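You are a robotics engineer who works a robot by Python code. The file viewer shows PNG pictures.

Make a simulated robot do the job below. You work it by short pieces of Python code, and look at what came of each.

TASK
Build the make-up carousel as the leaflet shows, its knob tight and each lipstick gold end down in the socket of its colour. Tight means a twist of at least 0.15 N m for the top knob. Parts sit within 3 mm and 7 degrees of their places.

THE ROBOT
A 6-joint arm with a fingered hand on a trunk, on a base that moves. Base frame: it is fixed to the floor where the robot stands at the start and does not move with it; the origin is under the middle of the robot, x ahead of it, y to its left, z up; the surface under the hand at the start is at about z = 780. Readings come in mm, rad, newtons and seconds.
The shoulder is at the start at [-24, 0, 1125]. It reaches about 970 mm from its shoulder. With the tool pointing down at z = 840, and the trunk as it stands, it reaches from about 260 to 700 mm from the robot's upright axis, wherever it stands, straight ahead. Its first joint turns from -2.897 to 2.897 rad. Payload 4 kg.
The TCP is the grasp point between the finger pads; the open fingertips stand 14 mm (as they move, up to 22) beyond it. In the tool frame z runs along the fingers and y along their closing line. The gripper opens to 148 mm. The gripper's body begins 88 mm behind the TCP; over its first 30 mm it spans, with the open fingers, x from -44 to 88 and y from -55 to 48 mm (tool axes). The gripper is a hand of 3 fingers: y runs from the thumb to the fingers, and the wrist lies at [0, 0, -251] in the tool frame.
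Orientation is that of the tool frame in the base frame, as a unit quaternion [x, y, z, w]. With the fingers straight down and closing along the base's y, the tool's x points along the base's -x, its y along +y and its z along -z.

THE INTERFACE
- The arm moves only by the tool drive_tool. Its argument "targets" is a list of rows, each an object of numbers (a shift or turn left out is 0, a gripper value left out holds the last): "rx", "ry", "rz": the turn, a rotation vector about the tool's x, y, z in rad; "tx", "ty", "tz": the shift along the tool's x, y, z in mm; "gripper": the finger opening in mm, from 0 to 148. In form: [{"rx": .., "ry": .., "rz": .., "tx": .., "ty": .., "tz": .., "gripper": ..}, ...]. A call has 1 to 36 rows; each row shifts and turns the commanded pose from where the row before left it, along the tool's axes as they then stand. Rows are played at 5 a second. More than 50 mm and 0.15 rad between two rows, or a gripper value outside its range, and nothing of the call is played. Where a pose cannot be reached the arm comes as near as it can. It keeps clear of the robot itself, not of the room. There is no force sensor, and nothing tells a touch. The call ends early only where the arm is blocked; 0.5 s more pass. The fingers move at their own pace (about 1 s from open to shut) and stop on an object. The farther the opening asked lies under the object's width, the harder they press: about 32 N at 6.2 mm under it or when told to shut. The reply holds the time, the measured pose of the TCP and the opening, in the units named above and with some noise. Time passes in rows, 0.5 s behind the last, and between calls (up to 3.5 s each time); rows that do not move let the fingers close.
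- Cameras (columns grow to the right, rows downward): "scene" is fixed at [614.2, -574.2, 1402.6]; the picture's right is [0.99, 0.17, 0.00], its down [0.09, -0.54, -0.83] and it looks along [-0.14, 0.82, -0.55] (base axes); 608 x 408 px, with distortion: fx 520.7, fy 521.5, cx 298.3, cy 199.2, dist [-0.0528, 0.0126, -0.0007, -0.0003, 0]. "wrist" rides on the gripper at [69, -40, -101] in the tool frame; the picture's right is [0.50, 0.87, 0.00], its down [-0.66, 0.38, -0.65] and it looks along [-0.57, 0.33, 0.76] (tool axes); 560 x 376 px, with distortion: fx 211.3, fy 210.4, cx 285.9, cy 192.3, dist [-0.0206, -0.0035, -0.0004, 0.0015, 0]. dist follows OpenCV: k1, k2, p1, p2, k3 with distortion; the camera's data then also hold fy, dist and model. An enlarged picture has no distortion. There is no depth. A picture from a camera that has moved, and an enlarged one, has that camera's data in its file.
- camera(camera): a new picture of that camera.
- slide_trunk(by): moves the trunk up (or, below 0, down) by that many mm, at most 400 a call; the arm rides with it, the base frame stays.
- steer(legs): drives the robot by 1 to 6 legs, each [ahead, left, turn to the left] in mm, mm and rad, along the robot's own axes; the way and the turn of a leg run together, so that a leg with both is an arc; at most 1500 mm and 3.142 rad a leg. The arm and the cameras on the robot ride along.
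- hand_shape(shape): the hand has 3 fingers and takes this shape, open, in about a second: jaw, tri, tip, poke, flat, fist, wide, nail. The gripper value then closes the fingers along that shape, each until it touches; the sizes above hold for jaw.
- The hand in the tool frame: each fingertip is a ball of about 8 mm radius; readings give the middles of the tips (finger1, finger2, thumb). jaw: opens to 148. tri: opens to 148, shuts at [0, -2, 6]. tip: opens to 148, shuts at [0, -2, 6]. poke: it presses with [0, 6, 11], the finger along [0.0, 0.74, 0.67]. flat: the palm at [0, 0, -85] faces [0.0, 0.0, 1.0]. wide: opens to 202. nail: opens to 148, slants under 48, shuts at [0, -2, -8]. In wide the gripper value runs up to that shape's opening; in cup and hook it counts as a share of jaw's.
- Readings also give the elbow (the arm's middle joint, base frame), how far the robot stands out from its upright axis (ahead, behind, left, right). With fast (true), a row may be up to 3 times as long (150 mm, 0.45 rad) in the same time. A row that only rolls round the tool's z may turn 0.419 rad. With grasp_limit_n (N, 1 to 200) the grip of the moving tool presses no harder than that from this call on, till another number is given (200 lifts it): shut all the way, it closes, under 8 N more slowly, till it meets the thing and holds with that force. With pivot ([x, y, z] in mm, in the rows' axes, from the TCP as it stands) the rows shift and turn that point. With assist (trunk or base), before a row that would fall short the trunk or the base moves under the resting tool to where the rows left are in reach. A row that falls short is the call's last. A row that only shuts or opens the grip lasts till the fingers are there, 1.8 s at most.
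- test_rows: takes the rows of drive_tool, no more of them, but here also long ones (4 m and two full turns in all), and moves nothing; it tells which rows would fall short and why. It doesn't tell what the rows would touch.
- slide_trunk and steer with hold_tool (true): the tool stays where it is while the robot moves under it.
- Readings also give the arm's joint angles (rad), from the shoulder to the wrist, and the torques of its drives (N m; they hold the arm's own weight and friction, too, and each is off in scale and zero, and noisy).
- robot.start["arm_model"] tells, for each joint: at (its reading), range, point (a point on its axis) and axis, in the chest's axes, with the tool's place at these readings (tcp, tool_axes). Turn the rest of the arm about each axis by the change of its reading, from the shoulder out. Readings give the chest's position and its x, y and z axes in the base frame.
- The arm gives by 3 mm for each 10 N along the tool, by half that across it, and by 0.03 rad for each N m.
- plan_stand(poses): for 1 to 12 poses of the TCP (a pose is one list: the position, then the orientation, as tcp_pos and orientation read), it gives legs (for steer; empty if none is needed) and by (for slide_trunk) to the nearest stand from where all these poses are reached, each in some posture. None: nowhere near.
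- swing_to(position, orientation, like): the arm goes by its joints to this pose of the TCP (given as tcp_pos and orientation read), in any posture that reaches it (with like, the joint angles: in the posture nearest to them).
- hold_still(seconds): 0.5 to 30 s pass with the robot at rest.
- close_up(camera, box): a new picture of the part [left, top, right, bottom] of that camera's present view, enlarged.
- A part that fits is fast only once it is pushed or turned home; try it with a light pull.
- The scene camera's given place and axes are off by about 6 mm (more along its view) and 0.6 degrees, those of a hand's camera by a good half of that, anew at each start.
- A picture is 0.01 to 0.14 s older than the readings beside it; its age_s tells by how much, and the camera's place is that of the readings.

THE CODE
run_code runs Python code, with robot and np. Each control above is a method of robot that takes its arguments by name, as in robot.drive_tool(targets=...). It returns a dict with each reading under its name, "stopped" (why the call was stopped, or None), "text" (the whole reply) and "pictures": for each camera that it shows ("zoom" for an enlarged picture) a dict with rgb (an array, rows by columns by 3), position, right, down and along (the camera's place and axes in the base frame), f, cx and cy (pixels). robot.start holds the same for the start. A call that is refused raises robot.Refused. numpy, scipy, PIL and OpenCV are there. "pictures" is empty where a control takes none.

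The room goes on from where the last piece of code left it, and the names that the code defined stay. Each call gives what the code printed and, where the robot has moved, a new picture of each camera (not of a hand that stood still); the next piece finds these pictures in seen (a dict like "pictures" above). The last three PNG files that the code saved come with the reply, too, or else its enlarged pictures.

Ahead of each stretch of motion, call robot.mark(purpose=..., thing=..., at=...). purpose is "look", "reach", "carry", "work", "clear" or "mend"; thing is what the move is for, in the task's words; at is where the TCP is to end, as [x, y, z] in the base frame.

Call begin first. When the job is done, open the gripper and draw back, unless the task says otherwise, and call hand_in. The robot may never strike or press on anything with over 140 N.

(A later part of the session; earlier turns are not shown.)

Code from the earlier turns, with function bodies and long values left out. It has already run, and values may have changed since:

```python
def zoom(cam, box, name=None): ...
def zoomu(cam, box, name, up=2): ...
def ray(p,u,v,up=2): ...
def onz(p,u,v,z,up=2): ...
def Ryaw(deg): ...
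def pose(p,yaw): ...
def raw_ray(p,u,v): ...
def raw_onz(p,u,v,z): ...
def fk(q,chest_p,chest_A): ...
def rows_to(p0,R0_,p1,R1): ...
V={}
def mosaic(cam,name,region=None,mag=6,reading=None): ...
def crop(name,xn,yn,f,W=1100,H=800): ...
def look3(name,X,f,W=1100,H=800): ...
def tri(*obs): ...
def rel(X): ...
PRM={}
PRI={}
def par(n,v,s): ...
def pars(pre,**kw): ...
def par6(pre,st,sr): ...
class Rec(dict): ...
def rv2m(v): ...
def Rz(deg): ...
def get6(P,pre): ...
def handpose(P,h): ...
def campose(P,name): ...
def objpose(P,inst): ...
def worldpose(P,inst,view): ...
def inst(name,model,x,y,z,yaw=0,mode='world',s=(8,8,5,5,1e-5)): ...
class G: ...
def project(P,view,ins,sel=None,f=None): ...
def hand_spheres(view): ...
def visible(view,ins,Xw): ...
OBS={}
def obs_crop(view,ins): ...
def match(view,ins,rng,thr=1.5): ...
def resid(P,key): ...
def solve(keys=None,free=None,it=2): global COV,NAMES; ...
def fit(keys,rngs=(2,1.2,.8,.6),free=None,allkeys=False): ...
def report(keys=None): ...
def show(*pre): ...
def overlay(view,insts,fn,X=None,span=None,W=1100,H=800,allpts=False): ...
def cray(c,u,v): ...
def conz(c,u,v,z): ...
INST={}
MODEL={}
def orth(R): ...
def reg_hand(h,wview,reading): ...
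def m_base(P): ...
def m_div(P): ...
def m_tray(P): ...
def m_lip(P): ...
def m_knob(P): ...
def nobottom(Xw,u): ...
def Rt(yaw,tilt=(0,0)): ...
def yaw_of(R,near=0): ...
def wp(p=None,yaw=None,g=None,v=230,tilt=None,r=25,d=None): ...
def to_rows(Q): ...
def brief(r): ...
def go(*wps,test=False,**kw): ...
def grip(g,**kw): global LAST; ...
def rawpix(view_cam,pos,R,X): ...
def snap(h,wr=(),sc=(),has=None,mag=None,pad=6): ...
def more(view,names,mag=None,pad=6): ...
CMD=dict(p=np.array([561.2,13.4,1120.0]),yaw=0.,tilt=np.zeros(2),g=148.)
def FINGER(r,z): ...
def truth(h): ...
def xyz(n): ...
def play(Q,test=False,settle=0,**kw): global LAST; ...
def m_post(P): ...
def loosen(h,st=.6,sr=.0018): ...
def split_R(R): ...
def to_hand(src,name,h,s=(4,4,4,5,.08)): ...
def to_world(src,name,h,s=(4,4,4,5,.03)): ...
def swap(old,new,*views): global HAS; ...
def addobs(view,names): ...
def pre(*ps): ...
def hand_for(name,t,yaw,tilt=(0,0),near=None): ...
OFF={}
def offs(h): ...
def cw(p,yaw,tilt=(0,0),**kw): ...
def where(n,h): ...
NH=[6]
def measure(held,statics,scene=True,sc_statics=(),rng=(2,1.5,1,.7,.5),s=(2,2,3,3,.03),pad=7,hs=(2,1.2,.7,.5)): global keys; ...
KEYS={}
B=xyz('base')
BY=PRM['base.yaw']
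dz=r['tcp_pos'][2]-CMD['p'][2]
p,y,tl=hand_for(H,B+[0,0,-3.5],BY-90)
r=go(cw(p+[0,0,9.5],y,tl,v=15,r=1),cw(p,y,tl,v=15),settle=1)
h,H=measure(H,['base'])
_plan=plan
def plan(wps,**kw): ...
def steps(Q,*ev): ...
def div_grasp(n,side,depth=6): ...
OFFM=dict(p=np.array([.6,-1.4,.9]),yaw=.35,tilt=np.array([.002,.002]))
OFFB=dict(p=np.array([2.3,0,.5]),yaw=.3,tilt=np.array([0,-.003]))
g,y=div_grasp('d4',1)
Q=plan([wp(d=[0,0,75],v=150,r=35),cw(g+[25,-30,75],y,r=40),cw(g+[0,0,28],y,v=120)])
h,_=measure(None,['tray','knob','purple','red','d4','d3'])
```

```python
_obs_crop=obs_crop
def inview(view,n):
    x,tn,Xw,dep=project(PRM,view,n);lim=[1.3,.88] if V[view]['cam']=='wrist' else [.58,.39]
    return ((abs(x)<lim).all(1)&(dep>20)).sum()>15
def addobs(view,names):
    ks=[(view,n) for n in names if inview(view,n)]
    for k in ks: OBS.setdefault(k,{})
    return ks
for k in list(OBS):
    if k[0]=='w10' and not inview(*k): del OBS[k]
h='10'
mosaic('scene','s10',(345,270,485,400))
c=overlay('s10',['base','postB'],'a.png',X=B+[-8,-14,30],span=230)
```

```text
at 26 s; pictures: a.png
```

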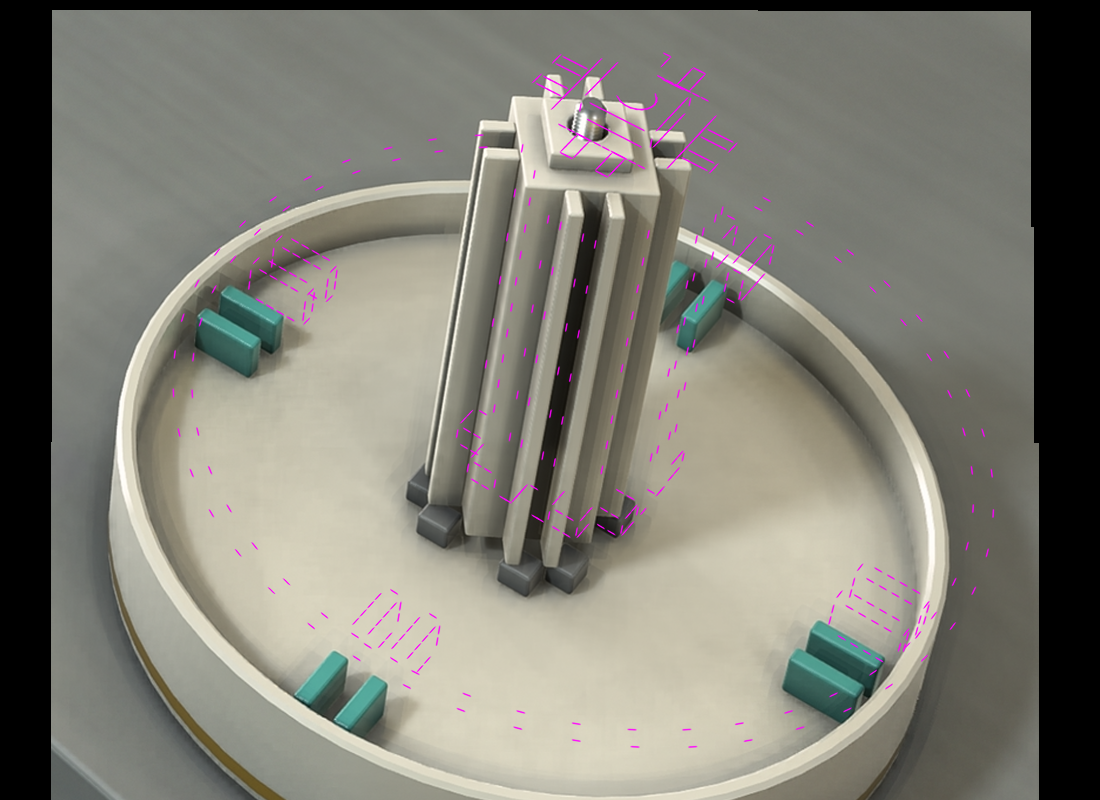

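```python
Xp=conz(c,589,126,B[2]+5.2+104);print(Xp)
a=conz(c,524,188,B[2]+105);b=conz(c,660,194,B[2]+105);py=np.degrees(np.arctan2(*(b-a)[1::-1]));print(a,b,py)
inst('base2','base',Xp[0],Xp[1],B[2],BY,s=(8,8,1e-5,5,1e-5));inst('postC','post',Xp[0],Xp[1],B[2]+5.2,py,s=(3,3,1,5,.01))
swap('base','base2','s10','w10');swap('postB','postC','s10','w10')
ks=addobs('s10',['base2','postC']);fit(ks,(3,2,1.5,1,.7,.5),free=pre('base2','postC'));report(ks);show('base2','postC')
overlay('s10',['base2','postC'],'a.png',X=B+[-8,-14,30],span=230)
ks=addobs('w10',['tray','knob','d4','d3']);fit(ks,(2,1.2,.7,.5),free=pre('h_10','d4','d3'));report(ks);show('h_10','d4','d3');offs('10');KEYS['10']=ks
overlay('w10',['d4','d3','knob'],'b.png',X=g,span=170);
```

```text
[689.85 -17.07 906.58]
[677.56 -32.27 902.38] [703.53 -29.48 902.38] 6.135204109752443
('s10', 'base2') 265 of 265 med 0.25 px = 0.06 mm
('s10', 'postC') 257 of 260 med 0.37 px = 0.09 mm
base2 x=689.45(0.05) y=-17.72(0.07) yaw=59.05(0.06)
postC x=689.55(0.17) y=-17.45(0.78) z=802.51(0.77) yaw=5.02(0.24) ax=0.0016(0.0032) ay=-0.0006(0.0015)
('w10', 'tray') 226 of 380 med 0.38 px = 0.05 mm
('w10', 'knob') 57 of 64 med 0.31 px = 0.04 mm
('w10', 'd4') 95 of 99 med 0.89 px = 0.13 mm
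('w10', 'd3') 79 of 80 med 0.53 px = 0.08 mm
h_10 tx=0.52(0.09) rx=-0.0005(0.0011) ty=0.03(0.11) ry=-0.0010(0.0007) tz=-0.31(0.09) rz=-0.0013(0.0003)
d4 x=304.54(0.07) y=451.92(0.13) z=785.56(0.10) yaw=52.94(0.09) ax=0.0032(0.0018) ay=-0.0198(0.0012)
d3 x=268.28(0.07) y=476.18(0.12) z=785.59(0.10) yaw=53.44(0.15) ax=-0.0108(0.0019) ay=-0.0238(0.0012)
true-cmd [-0.4   0.31 -0.02] yaw -0.04 tilt mrad [3.56 1.93]
at 26 s; pictures: a.png, b.png
```

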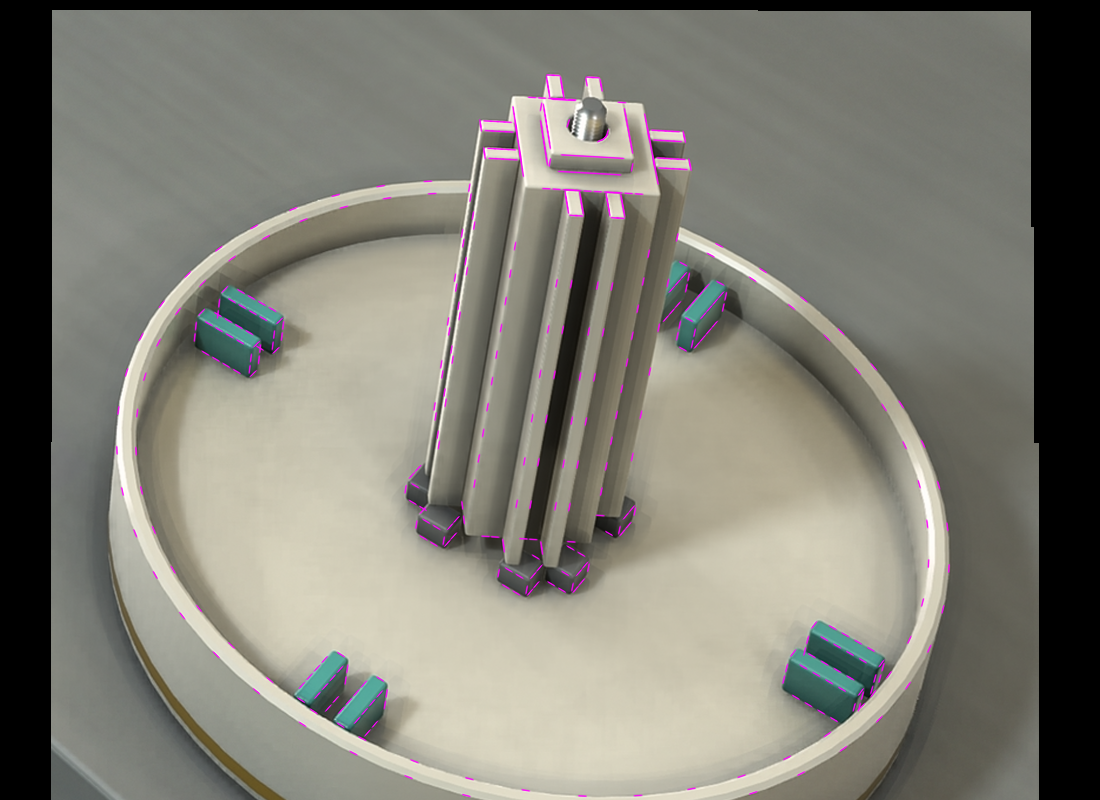

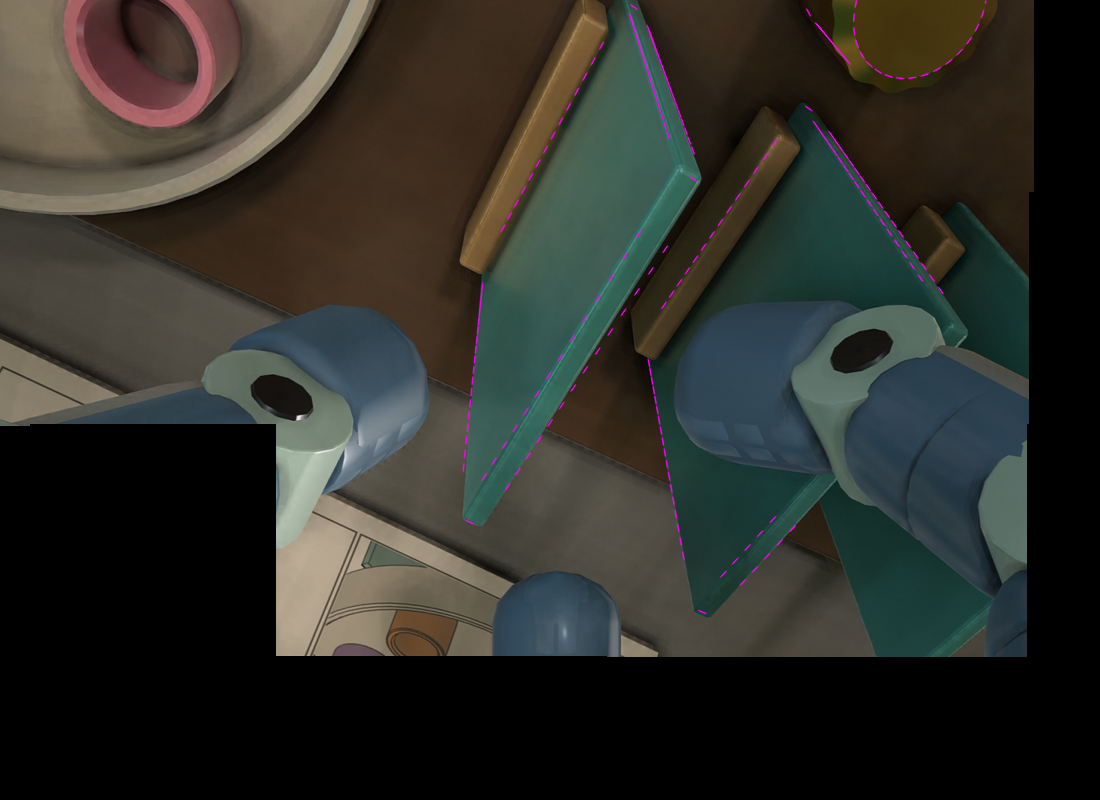

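```python
OFFM=dict(OFF);OFF.update(OFFB)
B=xyz('base2');BY=PRM['base2.yaw'];pc=xyz('postC')
tg=np.array([B[0],B[1],pc[2]+93])
robot.mark(purpose='mend',thing='centre post',at=tg.tolist())
Q=plan([wp(d=[15,-18,60],r=40),cw(tg+[-25,30,70],5,r=40),cw(tg+[0,0,28],5,v=120)]);steps(Q,(4,56))
play(Q,settle=1)
h,_=measure(None,['base2','postC']);print(truth(h))
overlay('w'+h,['base2','postC'],'a.png',X=B+[0,0,80],span=170);
```

```text
18 rows
t 30.0 tcp [687.2 -17.  925.2] -cmd [0.05 0.72 2.19] yaw 4.93 (cmd 4.70) tilt mrad [-2.17  3.91] gap 55.7 stopped None
   tips [[31.0, 17.8, 6.6], [-31.0, 18.4, 6.0], [-0.3, -35.8, 5.6]] tq [1.57, -25.43, -0.47, -7.9, -0.08, -0.04, -0.01] q [0.394, 0.707, 0.0, 1.377, 0.061, 0.939, -1.543]
hand 11 (array([ 1.62, -0.21, -1.16]), array([-0.67, -0.4 , -3.7 ]))
('w11', 'base2') 208 of 212 med 0.56 px = 0.10 mm
('w11', 'postC') 269 of 269 med 0.61 px = 0.08 mm
true-cmd [0.2  1.19 1.26] yaw 0.08 tilt mrad [-4.89 -0.94]
(array([687.35, -16.52, 924.27]), np.float64(4.777965473280998), array([-0.,  0.]))
at 30 s; pictures: scene, wrist, a.png
```

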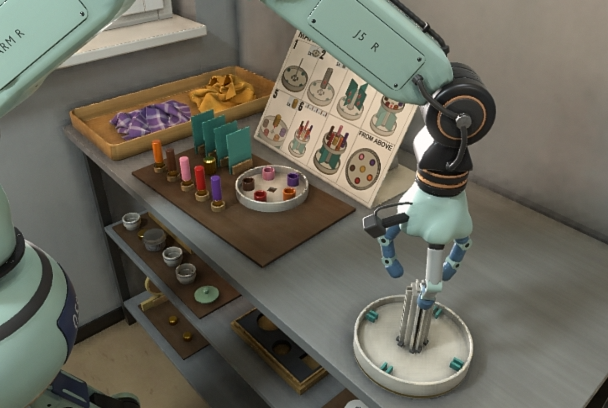

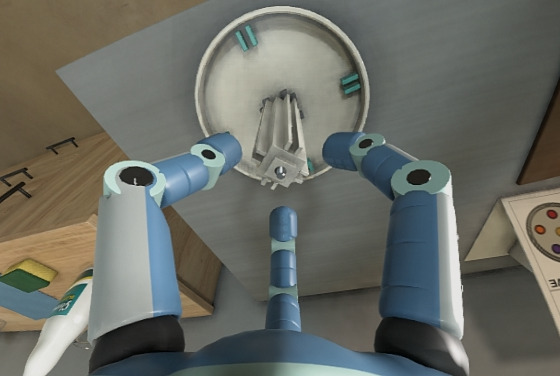

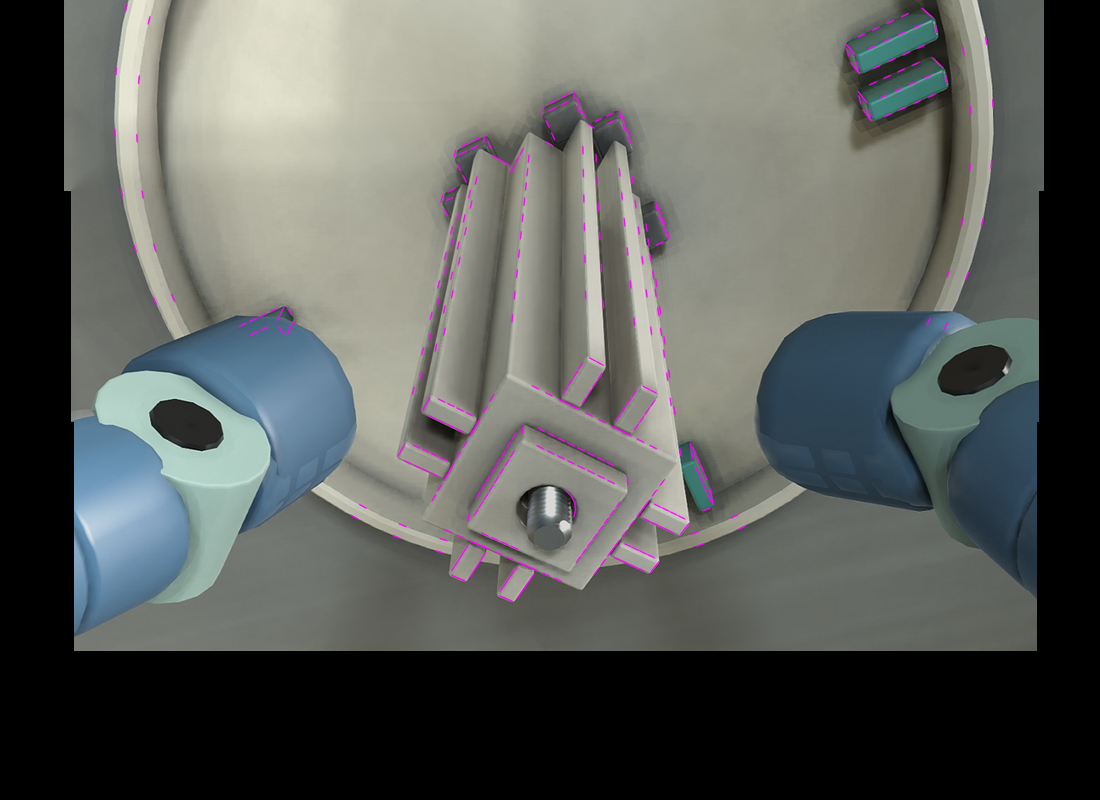

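```python
robot.mark(purpose='mend',thing='centre post',at=tg.tolist())
go(cw(tg+[0,-.3,18],5,v=50,r=4),cw(tg+[0,-.3,0],5,v=50))
r=grip(0,grasp_limit_n=4)
print(r['text'])
NH[0]+=1;h=str(NH[0]);snap(h,wr=['base2','postC'],sc=['base2','postC']);loosen(h)
overlay('w'+h,['base2','postC'],'a.png',X=B+[0,0,80],span=150);overlay('s'+h,['base2','postC'],'b.png',X=B+[0,0,50],span=220);
```

```text
4 rows
t 31.2 tcp [691.3 -19.2 895.8] -cmd [2.05 0.01 1.55] yaw 4.81 (cmd 4.92) tilt mrad [ 8.08 -1.66] gap 55.7 stopped None
   tips [[31.0, 17.8, 6.6], [-31.0, 18.4, 6.0], [-0.3, -35.8, 5.6]] tq [2.12, -26.11, -0.3, -7.58, 0.01, -0.04, -0.07] q [0.401, 0.754, 0.0, 1.379, 0.077, 0.885, -1.562]
t 32.9 tcp [691.2 -18.8 896. ] -cmd [1.95 0.41 1.75] yaw 4.81 (cmd 4.92) tilt mrad [ 8.16 -3.66] gap 33.1 stopped None
   tips [[22.4, 13.1, 5.9], [-20.3, 12.2, 5.0], [0.2, -21.9, 4.6]] tq [2.38, -25.89, -0.37, -7.92, -0.18, 0.07, -0.08] q [0.4, 0.754, 0.0, 1.381, 0.077, 0.883, -1.562]
time_s: 32.9
tcp_pos: [691.2, -18.8, 896.0]
orientation: [-0.042, 0.999, 0.004, 0.002]
finger_gap: 33.1
shape: jaw
fingertips: [[22.4, 13.1, 5.9], [-20.3, 12.2, 5.0], [0.2, -21.9, 4.6]]
joint angles: [0.4, 0.754, 0.0, 1.381, 0.077, 0.883, -1.562]
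joint torques: [2.38, -25.89, -0.37, -7.92, -0.18, 0.07, -0.08]
elbow: [400.5, -51.4, 1333.8]
joints allow a turn about the tool's z of: [4.538, -1.396]
trunk travel left (down, up): [-275.0, 42.0]
robot x, y, heading: [116.4, -93.8, 0.537]
stands out: [599.0, 278.0, 348.0, 294.0]
chest position: [67.9, -123.0, 1129.6]
chest axes: [[0.8508, 0.5086, -0.1322], [-0.5131, 0.8583, -0.0001], [0.1135, 0.0679, 0.9912]]
hand 12 (array([-0.14,  0.55, -0.24]), array([-0.6 ,  2.03,  0.09]))
at 33 s; pictures: scene, wrist, a.png, b.png
```

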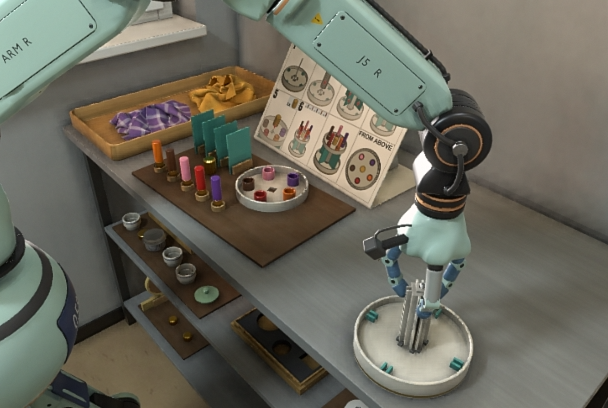

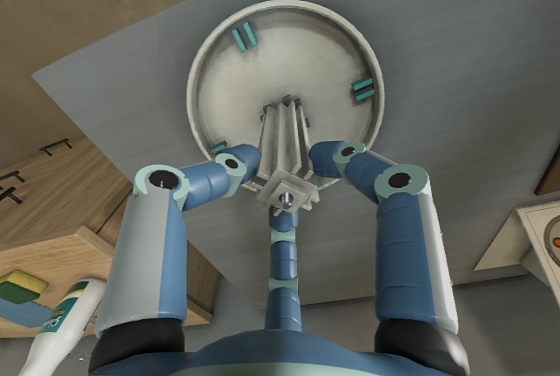

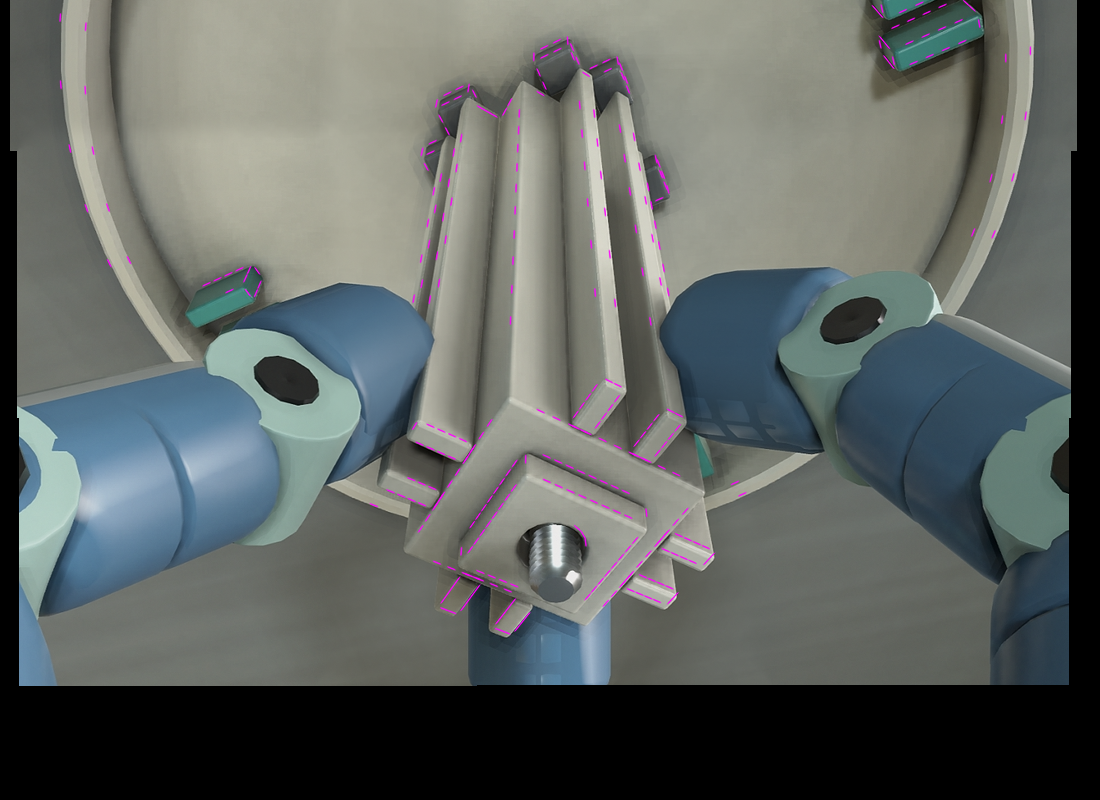

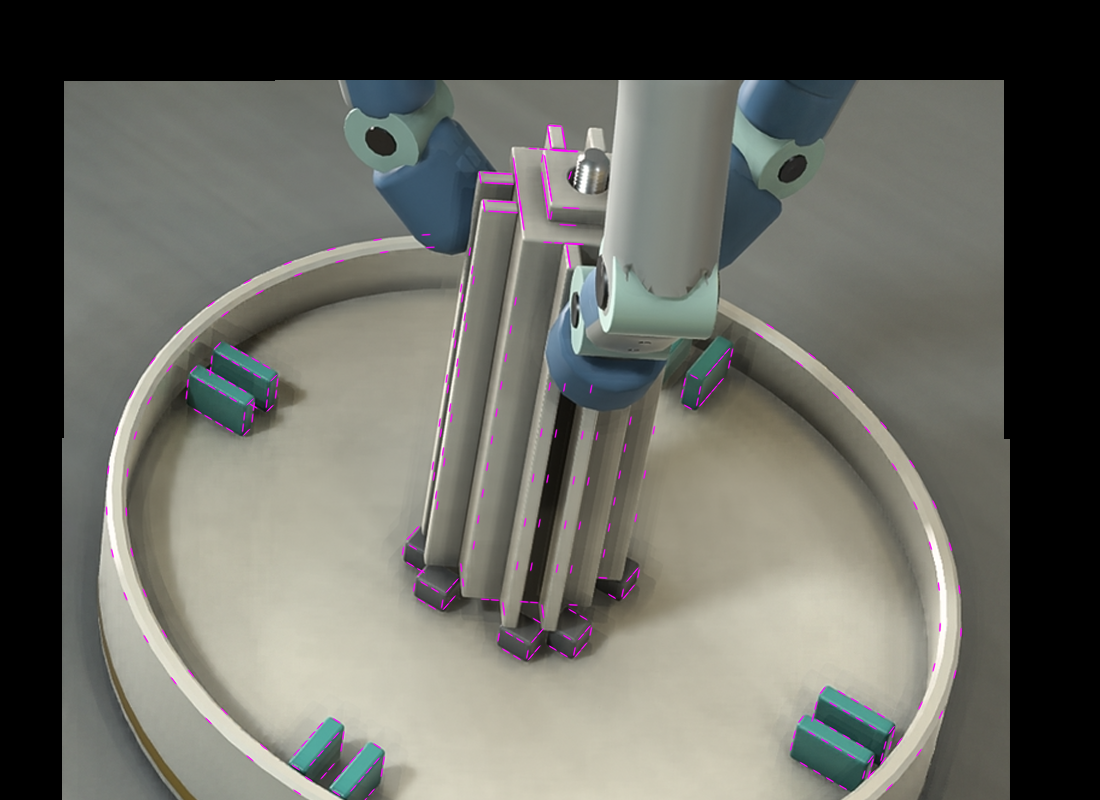

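```python
ks=addobs('w'+h,['base2']);fit(ks,(1.5,1,.6),free=pre('h_'+h))
to_hand('postC','postD',h,s=(2,2,2,3,.02));swap('postC','postD','w'+h,'s'+h)
kh=addobs('w'+h,['postD'])+addobs('s'+h,['postD']);fit(kh,(1.2,.8,.5),free=pre('postD'));report(ks+kh);show('postD');where('postD',h);offs(h)
def orbit(name,t0,y0,t1,y1,n):
    Q=[np.r_[CMD['p'],CMD['yaw'],CMD['tilt'],CMD['g']]]
    for u in np.linspace(0,1,n+1)[1:]:
        u=.5*u+.5*(3*u*u-2*u**3);p,y,tl=hand_for(name,np.array(t0)*(1-u)+np.array(t1)*u,y0*(1-u)+y1*u)
        Q.append(np.r_[p-OFF['p'],y-OFF['yaw'],tl-OFF['tilt'],CMD['g']])
    return np.array(Q)
t0,y0,_=where('postD',h)
robot.mark(purpose='mend',thing='centre post',at=tg.tolist())
Q=orbit('postD',B+[0,0,6.5],y0,B+[0,0,6.5],BY-90,6);print(Q[:,:4])
play(Q,settle=1)
h,H=measure('postD',['base2'],sc_statics=['base2']);print(B,BY-90)
overlay('w'+h,['base2',H],'a.png',X=B+[0,0,60],span=150);overlay('s'+h,['base2',H],'b.png',X=B+[0,0,50],span=220);
```

```text
('w12', 'base2') 184 of 187 med 0.47 px = 0.07 mm
('w12', 'postD') 251 of 251 med 0.69 px = 0.08 mm
('s12', 'postD') 171 of 172 med 0.40 px = 0.09 mm
postD x=-2.22(0.08) y=0.28(0.08) z=-92.13(0.08) yaw=-0.83(0.10) ax=-0.0040(0.0009) ay=0.0018(0.0009)
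postD at [689.17 -18.13 803.19] yaw 3.98 tilt mrad [ 3.57 -1.06]
true-cmd [1.91 0.28 1.08] yaw -0.11 tilt mrad [ 2.79 -3.5 ]
postD at [689.17 -18.13 803.19] yaw 3.98 tilt mrad [ 3.57 -1.06]
[[689.25 -19.21 894.25   4.92]
 [689.6  -18.62 894.93   0.72]
 [689.52 -18.84 894.93  -5.43]
 [689.4  -19.08 894.93 -12.54]
 [689.25 -19.3  894.93 -19.65]
 [689.1  -19.48 894.93 -25.8 ]
 [688.99 -19.59 894.93 -30.  ]]
7 rows
t 34.5 tcp [689.4 -18.2 896.4] -cmd [0.41 1.39 1.47] yaw -29.91 (cmd -30.00) tilt mrad [-6.83 -2.32] gap 31.3 stopped None
   tips [[20.7, 13.0, 5.1], [-18.9, 12.1, 6.0], [-0.4, -21.7, 6.6]] tq [2.1, -25.58, -0.4, -7.82, 0.01, 0.18, -0.15] q [0.396, 0.752, 0.0, 1.382, 0.059, 0.883, -0.941]
hand 13 (array([ 1.67, -1.32, -0.03]), array([ 0.58, -2.27,  1.72]))
postD@13 at [689.53 -17.76 803.04] yaw -32.22 tilt mrad [ 6.82 -3.07]
postD@13 x=-2.06(0.07) y=0.87(0.06) z=-92.73(0.10) yaw=-2.40(0.10) ax=0.0103(0.0007) ay=0.0075(0.0010)
('w13', 'base2') 181 of 183 med 0.43 px = 0.07 mm
('w13', 'postD@13') 261 of 261 med 0.58 px = 0.07 mm
('s13', 'postD@13') 189 of 193 med 0.36 px = 0.08 mm
true-cmd [1.49 0.59 0.86] yaw 0.18 tilt mrad [-5.53 -4.34]
[689.45 -17.72 797.38] -30.94599582184553
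at 35 s; pictures: scene, wrist, a.png, b.png
```

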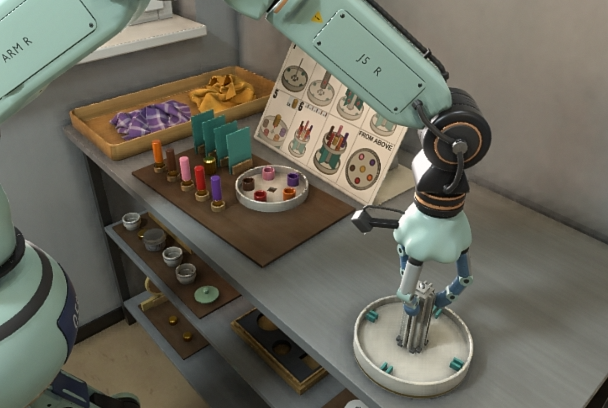

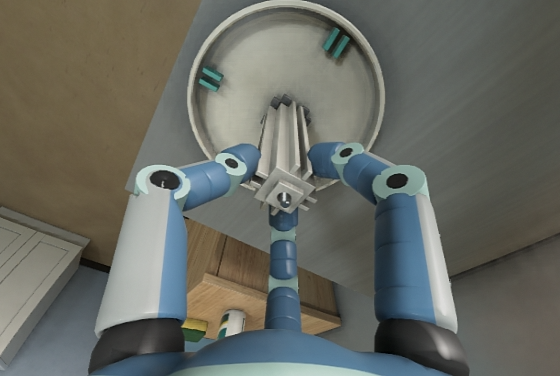

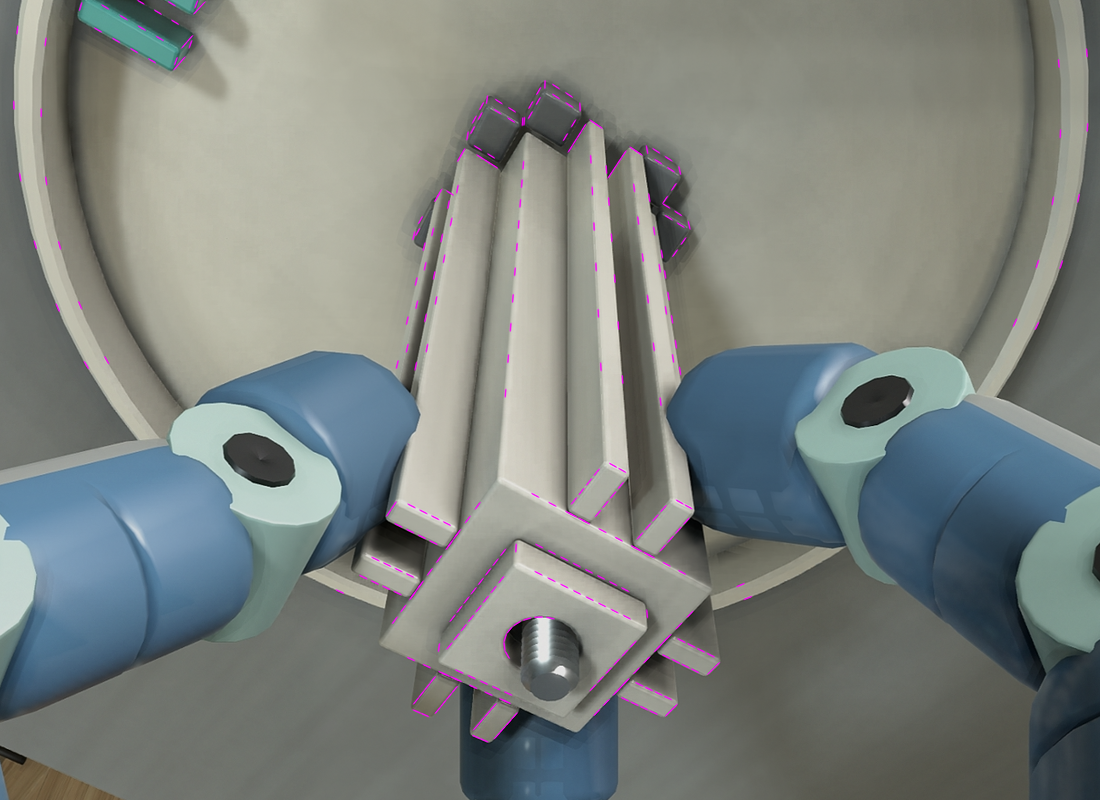

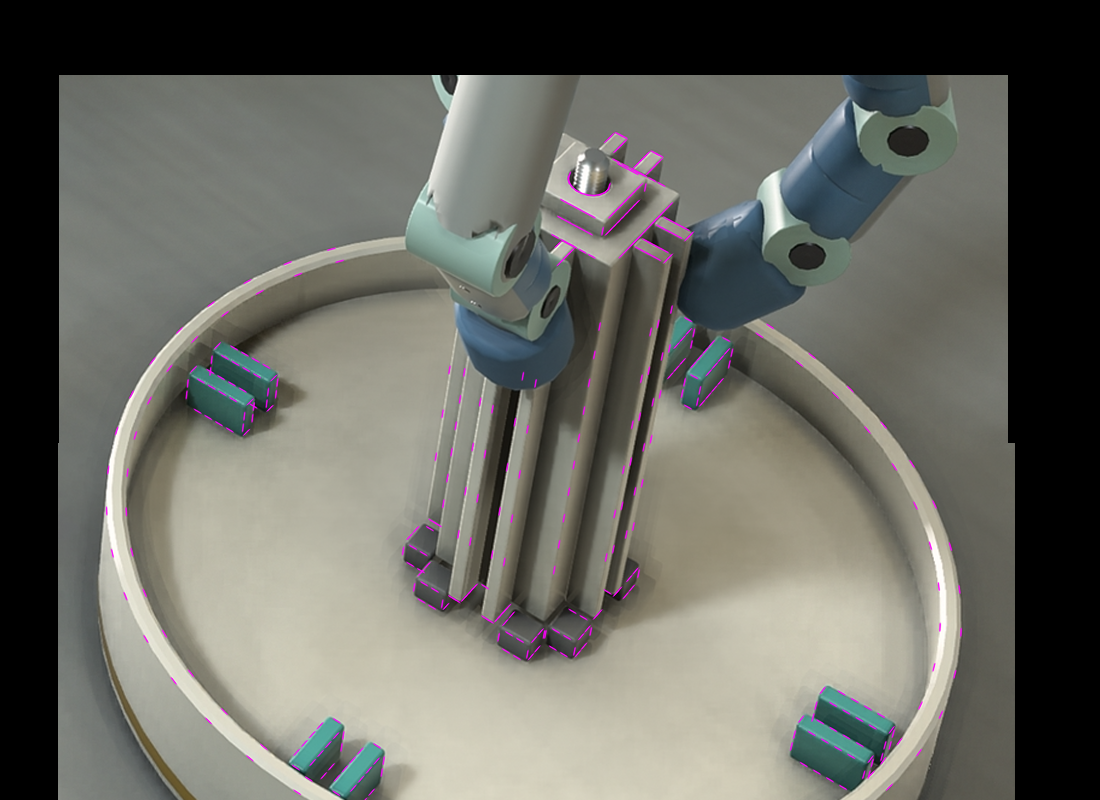

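```python
robot.mark(purpose='mend',thing='centre post',at=(tg-[0,0,5]).tolist())
p,y,tl=hand_for(H,B+[0,0,-1.2],BY-90)
go(cw(p+[0,0,6.8],y,tl,v=20,r=.5),cw(p,y,tl,v=14),settle=1)
h,H=measure(H,['base2'],sc_statics=['base2']);print(B,BY-90)
overlay('w'+h,['base2',H],'a.png',X=B+[0,0,60],span=150);overlay('s'+h,['base2',H],'b.png',X=B+[0,0,50],span=220);
```

```text
6 rows
t 35.8 tcp [690.6 -17.9 890.1] -cmd [1.39 0.99 2.03] yaw -28.49 (cmd -28.73) tilt mrad [-6.8 -2.4] gap 31.2 stopped None
   tips [[21.3, 12.5, 5.3], [-18.4, 11.4, 5.8], [-0.1, -22.4, 6.0]] tq [2.0, -25.79, -0.37, -7.79, 0.06, 0.0, -0.05] q [0.393, 0.764, 0.0, 1.377, 0.058, 0.878, -0.96]
hand 14 (array([ 1.64, -0.22, -0.62]), array([ 1.14, -1.15, -0.02]))
postD@14 at [689.57 -17.34 797.2 ] yaw -30.33 tilt mrad [1.02 2.55]
postD@14 x=-2.51(0.08) y=-0.24(0.07) z=-92.47(0.09) yaw=-1.80(0.10) ax=0.0029(0.0008) ay=0.0085(0.0010)
('w14', 'base2') 183 of 187 med 0.50 px = 0.08 mm
('w14', 'postD@14') 243 of 244 med 0.56 px = 0.06 mm
('s14', 'postD@14') 170 of 175 med 0.39 px = 0.09 mm
true-cmd [2.35 1.08 1.61] yaw 0.20 tilt mrad [ 1.45 -6.23]
[689.45 -17.72 797.38] -30.94599582184553
at 36 s; pictures: scene, wrist, a.png, b.png
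```

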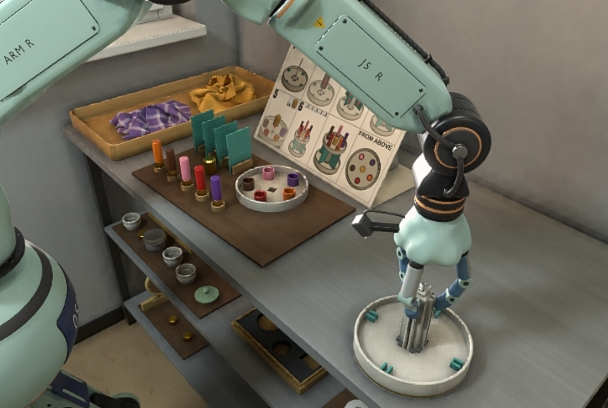

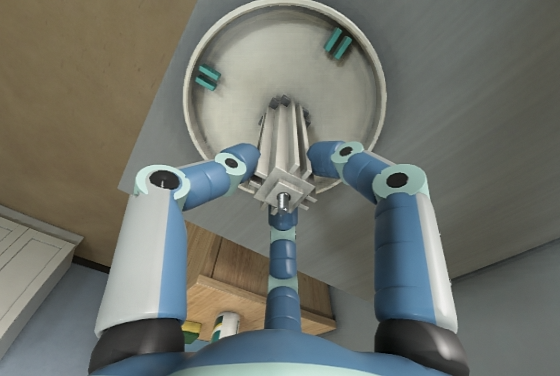

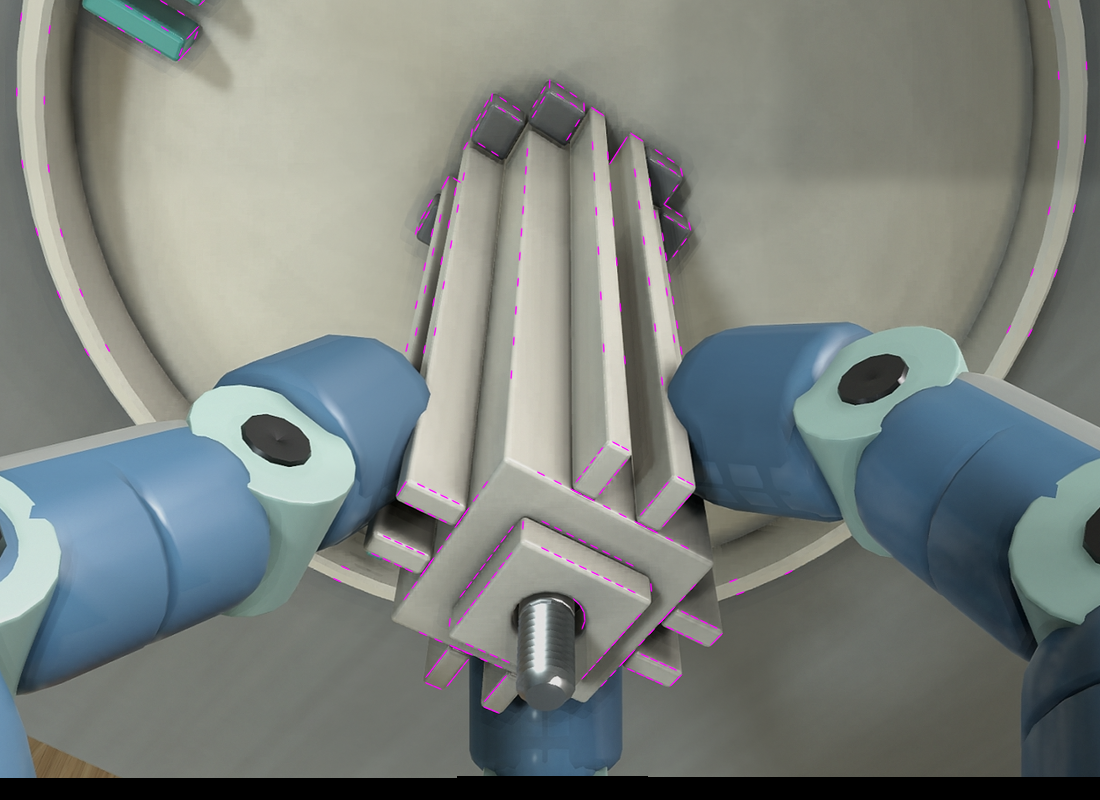

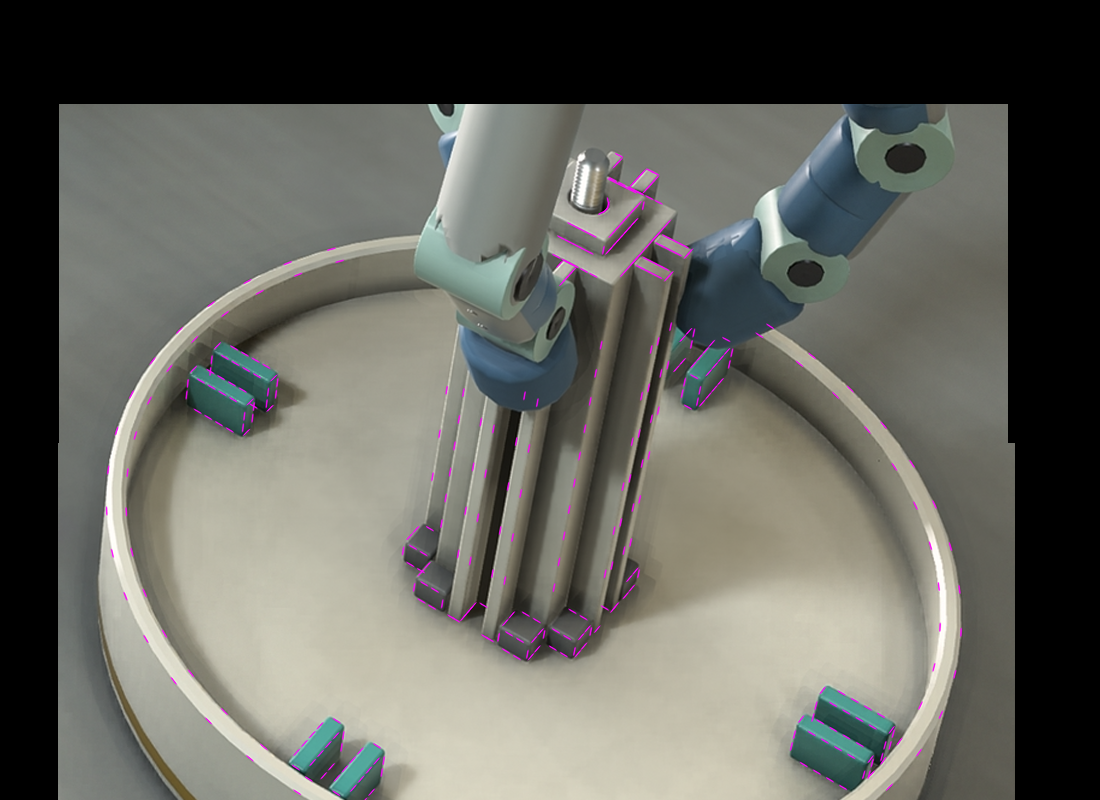

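```python
robot.mark(purpose='clear',thing='centre post',at=[690.6,-17.9,890])
r=grip(56)
rad=[np.hypot(t[0],t[1]) for t in r['fingertips']];print(rad)
```

```text
t 37.0 tcp [690.6 -17.9 889.6] -cmd [1.39 0.99 1.53] yaw -28.49 (cmd -28.73) tilt mrad [-6.31 -0.46] gap 56.7 stopped None
   tips [[30.5, 18.1, 6.1], [-30.3, 17.7, 5.8], [0.6, -36.2, 6.6]] tq [1.97, -25.91, -0.29, -7.99, 0.06, 0.03, -0.07] q [0.393, 0.764, 0.0, 1.377, 0.059, 0.876, -0.962]
[np.float64(35.46632205346362), np.float64(35.091024493451314), np.float64(36.204972034238615)]
at 37 s; pictures: scene, wrist
```

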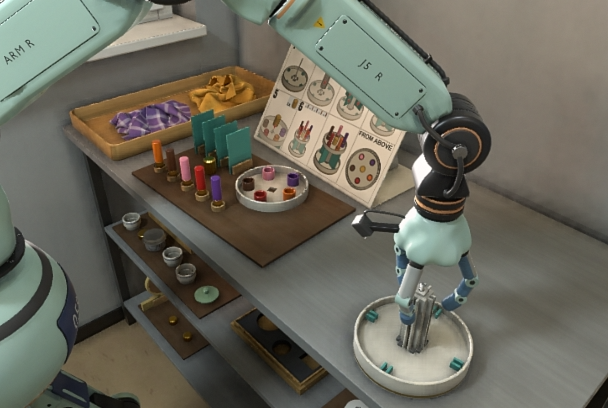

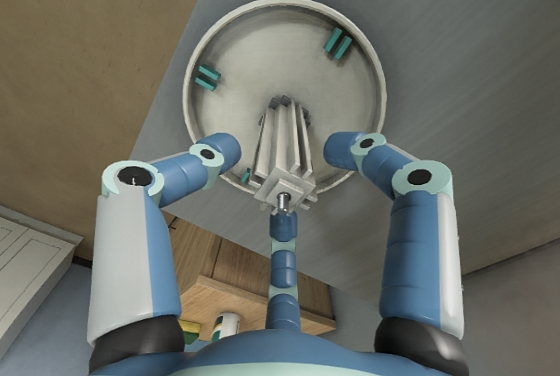

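```python
_samples=G.samples
def samples(s,cam):
    out=[]
    if s.segs or s.circs or s.sils: out.append(_samples(s,cam))
    for c,h,r,n in getattr(s,'rb',[]):
        for ax in range(3):
            o=[i for i in range(3) if i!=ax]
            for a in(-1,1):
                for b in(-1,1):
                    n1=np.zeros(3);n2=np.zeros(3);n1[o[0]]=a;n2[o[1]]=b;e=np.zeros(3);e[ax]=1
                    m=c+n1*(h[o[0]]-r)+n2*(h[o[1]]-r);v=cam-m;v1=v@n1;v2=v@n2
                    d=(n1*abs(v2)+n2*abs(v1)) if v1*v2<0 else n1+n2;d=d/np.linalg.norm(d)
                    u=(2*(np.arange(n[ax])+.5)/n[ax]-1)*max(0,h[ax]-1.5)
                    out.append((m+r*d+u[:,None]*e,np.tile(e,(n[ax],1))))
    return np.vstack([o[0] for o in out]),np.vstack([o[1] for o in out])
G.samples=samples
par('D.r',.6,.2);PRM['D.t']=2.;PRI['D.t']=(2.,.03)
def m_div(P):
    g=G();c=np.array([0,0,P['D.h']/2]);h=np.array([P['D.w'],P['D.t'],P['D.h']/2]);r=P['D.r']
    g.rb=[(c,h,r,(20,1,26))];g.boxes.append((c,h-.3*r,np.eye(3)));return g
MODEL['div']=m_div
def rack(Xw,u): return Xw[:,2]<PRM['mat.z']+22
kd=[k for k in OBS if INST[k[1]]['model']=='div']
for k in kd: OBS[k]['excl']=rack
fit(kd,(.8,.6,.5),free=pre('D','d1','d2','d3','d4'));report(kd);show('D','d4','d3')
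to_world(H,'postE',h,s=(1,1,.5,1,.01));swap(H,'postE')
h,_=measure(None,['base2'],sc_statics=['base2','postE']);more('w'+h,['postE'])
ks=addobs('w'+h,['postE'])+addobs('s'+h,['postE','base2']);fit(ks+KEYS[h],(1,.6,.5),free=pre('postE','h_'+h));report(ks);show('postE');KEYS[h]+=ks
OFFB=dict(OFF);OFF.update(OFFM)
g,y=div_grasp('d4',1);print(g,y)
robot.mark(purpose='reach',thing='divider 1',at=(g+[0,0,26]).tolist())
Q=plan([wp(d=[0,0,80],v=150,r=35),cw(g+[25,-30,75],y,r=40),cw(g+[0,0,26],y,v=120)]);steps(Q,(8,40))
play(Q,settle=1)
h,_=measure(None,['tray','knob','d4','d3']);print(truth(h),g)
overlay('w'+h,['d4','d3'],'a.png',X=g,span=170);
```

```text
('s0', 'd1') 88 of 109 med 0.39 px = 0.16 mm
('s0', 'd2') 88 of 97 med 0.53 px = 0.21 mm
('s0', 'd3') 88 of 110 med 0.52 px = 0.20 mm
('s0', 'd4') 95 of 135 med 0.30 px = 0.12 mm
('w0', 'd2') 37 of 114 med 0.45 px = 0.13 mm
('w0', 'd3') 94 of 117 med 0.22 px = 0.06 mm
('w0', 'd4') 69 of 93 med 0.28 px = 0.09 mm
('w10', 'd4') 102 of 141 med 0.70 px = 0.10 mm
('w10', 'd3') 76 of 115 med 0.40 px = 0.06 mm
D w=32.37(0.06) t=1.9905(0.0255) h=97.80(0.11) r=0.80(0.11)
d4 x=304.88(0.09) y=450.15(0.34) z=785.59(0.09) yaw=53.96(0.09) ax=-0.0123(0.0035) ay=-0.0234(0.0012)
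d3 x=268.55(0.13) y=476.29(0.25) z=785.55(0.09) yaw=54.01(0.12) ax=-0.0151(0.0028) ay=-0.0260(0.0016)
hand 15 (array([ 1.6 , -0.26, -0.55]), array([ 1.26, -2.73,  0.05]))
('w15', 'base2') 201 of 206 med 0.49 px = 0.07 mm
true-cmd [2.29 1.09 1.29] yaw 0.21 tilt mrad [ 2.29 -6.1 ]
('w15', 'postE') 259 of 259 med 0.78 px = 0.09 mm
('s15', 'postE') 172 of 175 med 0.37 px = 0.09 mm
('s15', 'base2') 258 of 260 med 0.26 px = 0.06 mm
postE x=689.49(0.08) y=-17.35(0.07) z=797.13(0.10) yaw=-30.32(0.11) ax=-0.0009(0.0012) ay=0.0001(0.0011)
[306.03 459.98 877.35] 53.96443699144691
20 rows
t 41.5 tcp [305.8 459.3 904.8] -cmd [-0.63 -0.37  1.42] yaw 54.00 (cmd 54.00) tilt mrad [-4.44 -4.51] gap 40.5 stopped None
   tips [[23.9, 13.7, 5.9], [-24.2, 14.3, 5.7], [-0.1, -27.7, 6.5]] tq [-0.54, -26.13, -0.31, -7.73, 0.12, -0.03, -0.08] q [-0.684, 0.763, 0.0, 1.372, -0.115, 0.908, -1.225]
hand 16 (array([-0.65,  0.46, -0.59]), array([ 2.45, -2.77,  0.24]))
('w16', 'tray') 225 of 380 med 0.36 px = 0.05 mm
('w16', 'knob') 54 of 64 med 0.38 px = 0.05 mm
('w16', 'd4') 123 of 141 med 0.76 px = 0.11 mm
('w16', 'd3') 110 of 112 med 0.51 px = 0.08 mm
true-cmd [-1.21  0.23  1.63] yaw 0.02 tilt mrad [ 3.06 -5.26]
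(array([305.21, 459.9 , 905.01]), np.float64(54.021280554930634), array([-0.  , -0.01])) [306.03 459.98 877.35]
at 41 s; pictures: scene, wrist, a.png
```

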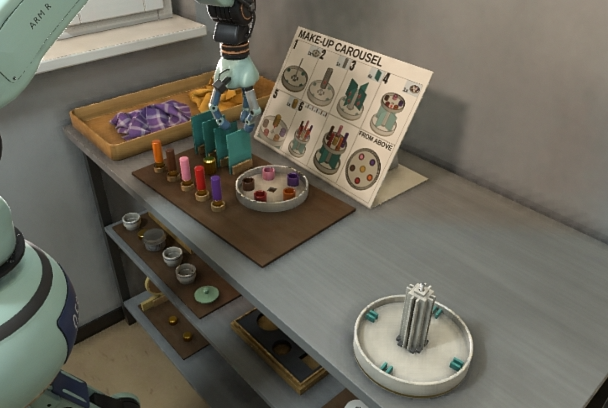

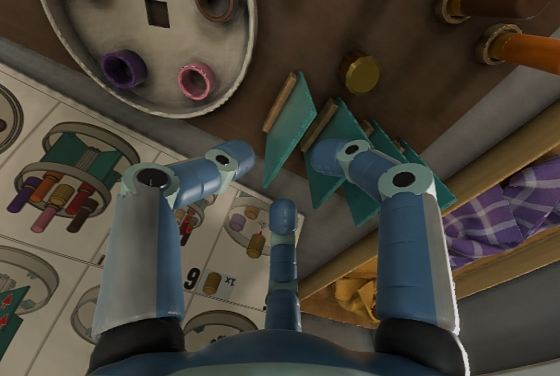

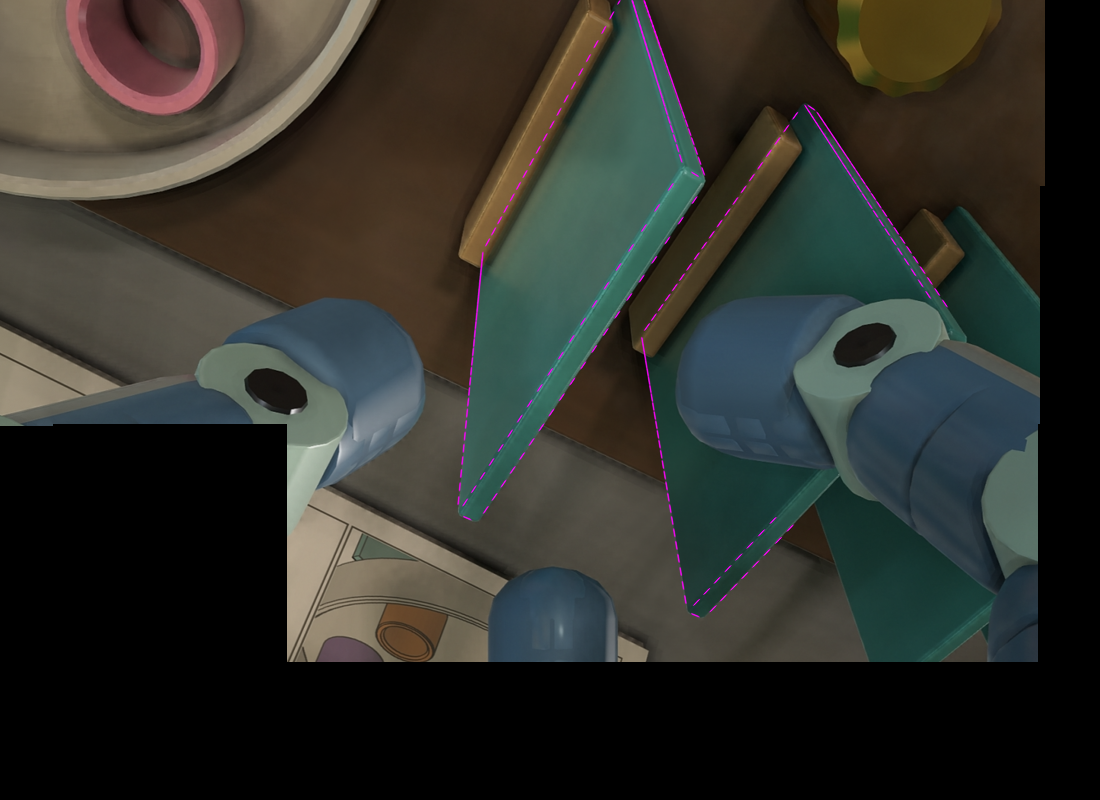

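```python
robot.mark(purpose='reach',thing='divider 1',at=g.tolist())
Q=plan([cw(g,y,v=60)]);steps(Q,(1,30));play(Q)
r=grip(0,grasp_limit_n=7)
NH[0]+=1;h=str(NH[0]);snap(h,wr=['d4','knob','d3'],sc=['d4']);loosen(h)
overlay('w'+h,['d4','d3'],'a.png',X=g,span=130);overlay('s'+h,['d4'],'b.png',X=g-[0,0,30],span=200);
```

```text
3 rows
t 42.5 tcp [306.3 459.  876.6] -cmd [-0.95 -0.75  0.87] yaw 54.26 (cmd 53.95) tilt mrad [-2.69  0.87] gap 29.8 stopped None
   tips [[20.6, 11.8, 5.7], [-20.2, 12.2, 6.5], [0.3, -23.1, 6.1]] tq [-0.7, -26.47, -0.31, -7.67, -0.01, -0.02, -0.03] q [-0.675, 0.808, 0.0, 1.37, -0.106, 0.867, -1.236]
t 43.8 tcp [306.3 459.1 876.8] -cmd [-0.95 -0.65  1.07] yaw 54.10 (cmd 53.95) tilt mrad [-4.47 -0.04] gap 3.2 stopped None
   tips [[8.3, 5.8, 6.6], [-7.7, 5.1, 6.8], [0.4, -11.0, 7.2]] tq [-0.49, -25.69, -0.39, -8.0, 0.04, 0.06, -0.11] q [-0.675, 0.808, 0.0, 1.37, -0.106, 0.866, -1.236]
hand 17 (array([0.94, 0.56, 0.73]), array([ 2.48,  1.46, -1.18]))
at 44 s; pictures: scene, wrist, a.png, b.png
```

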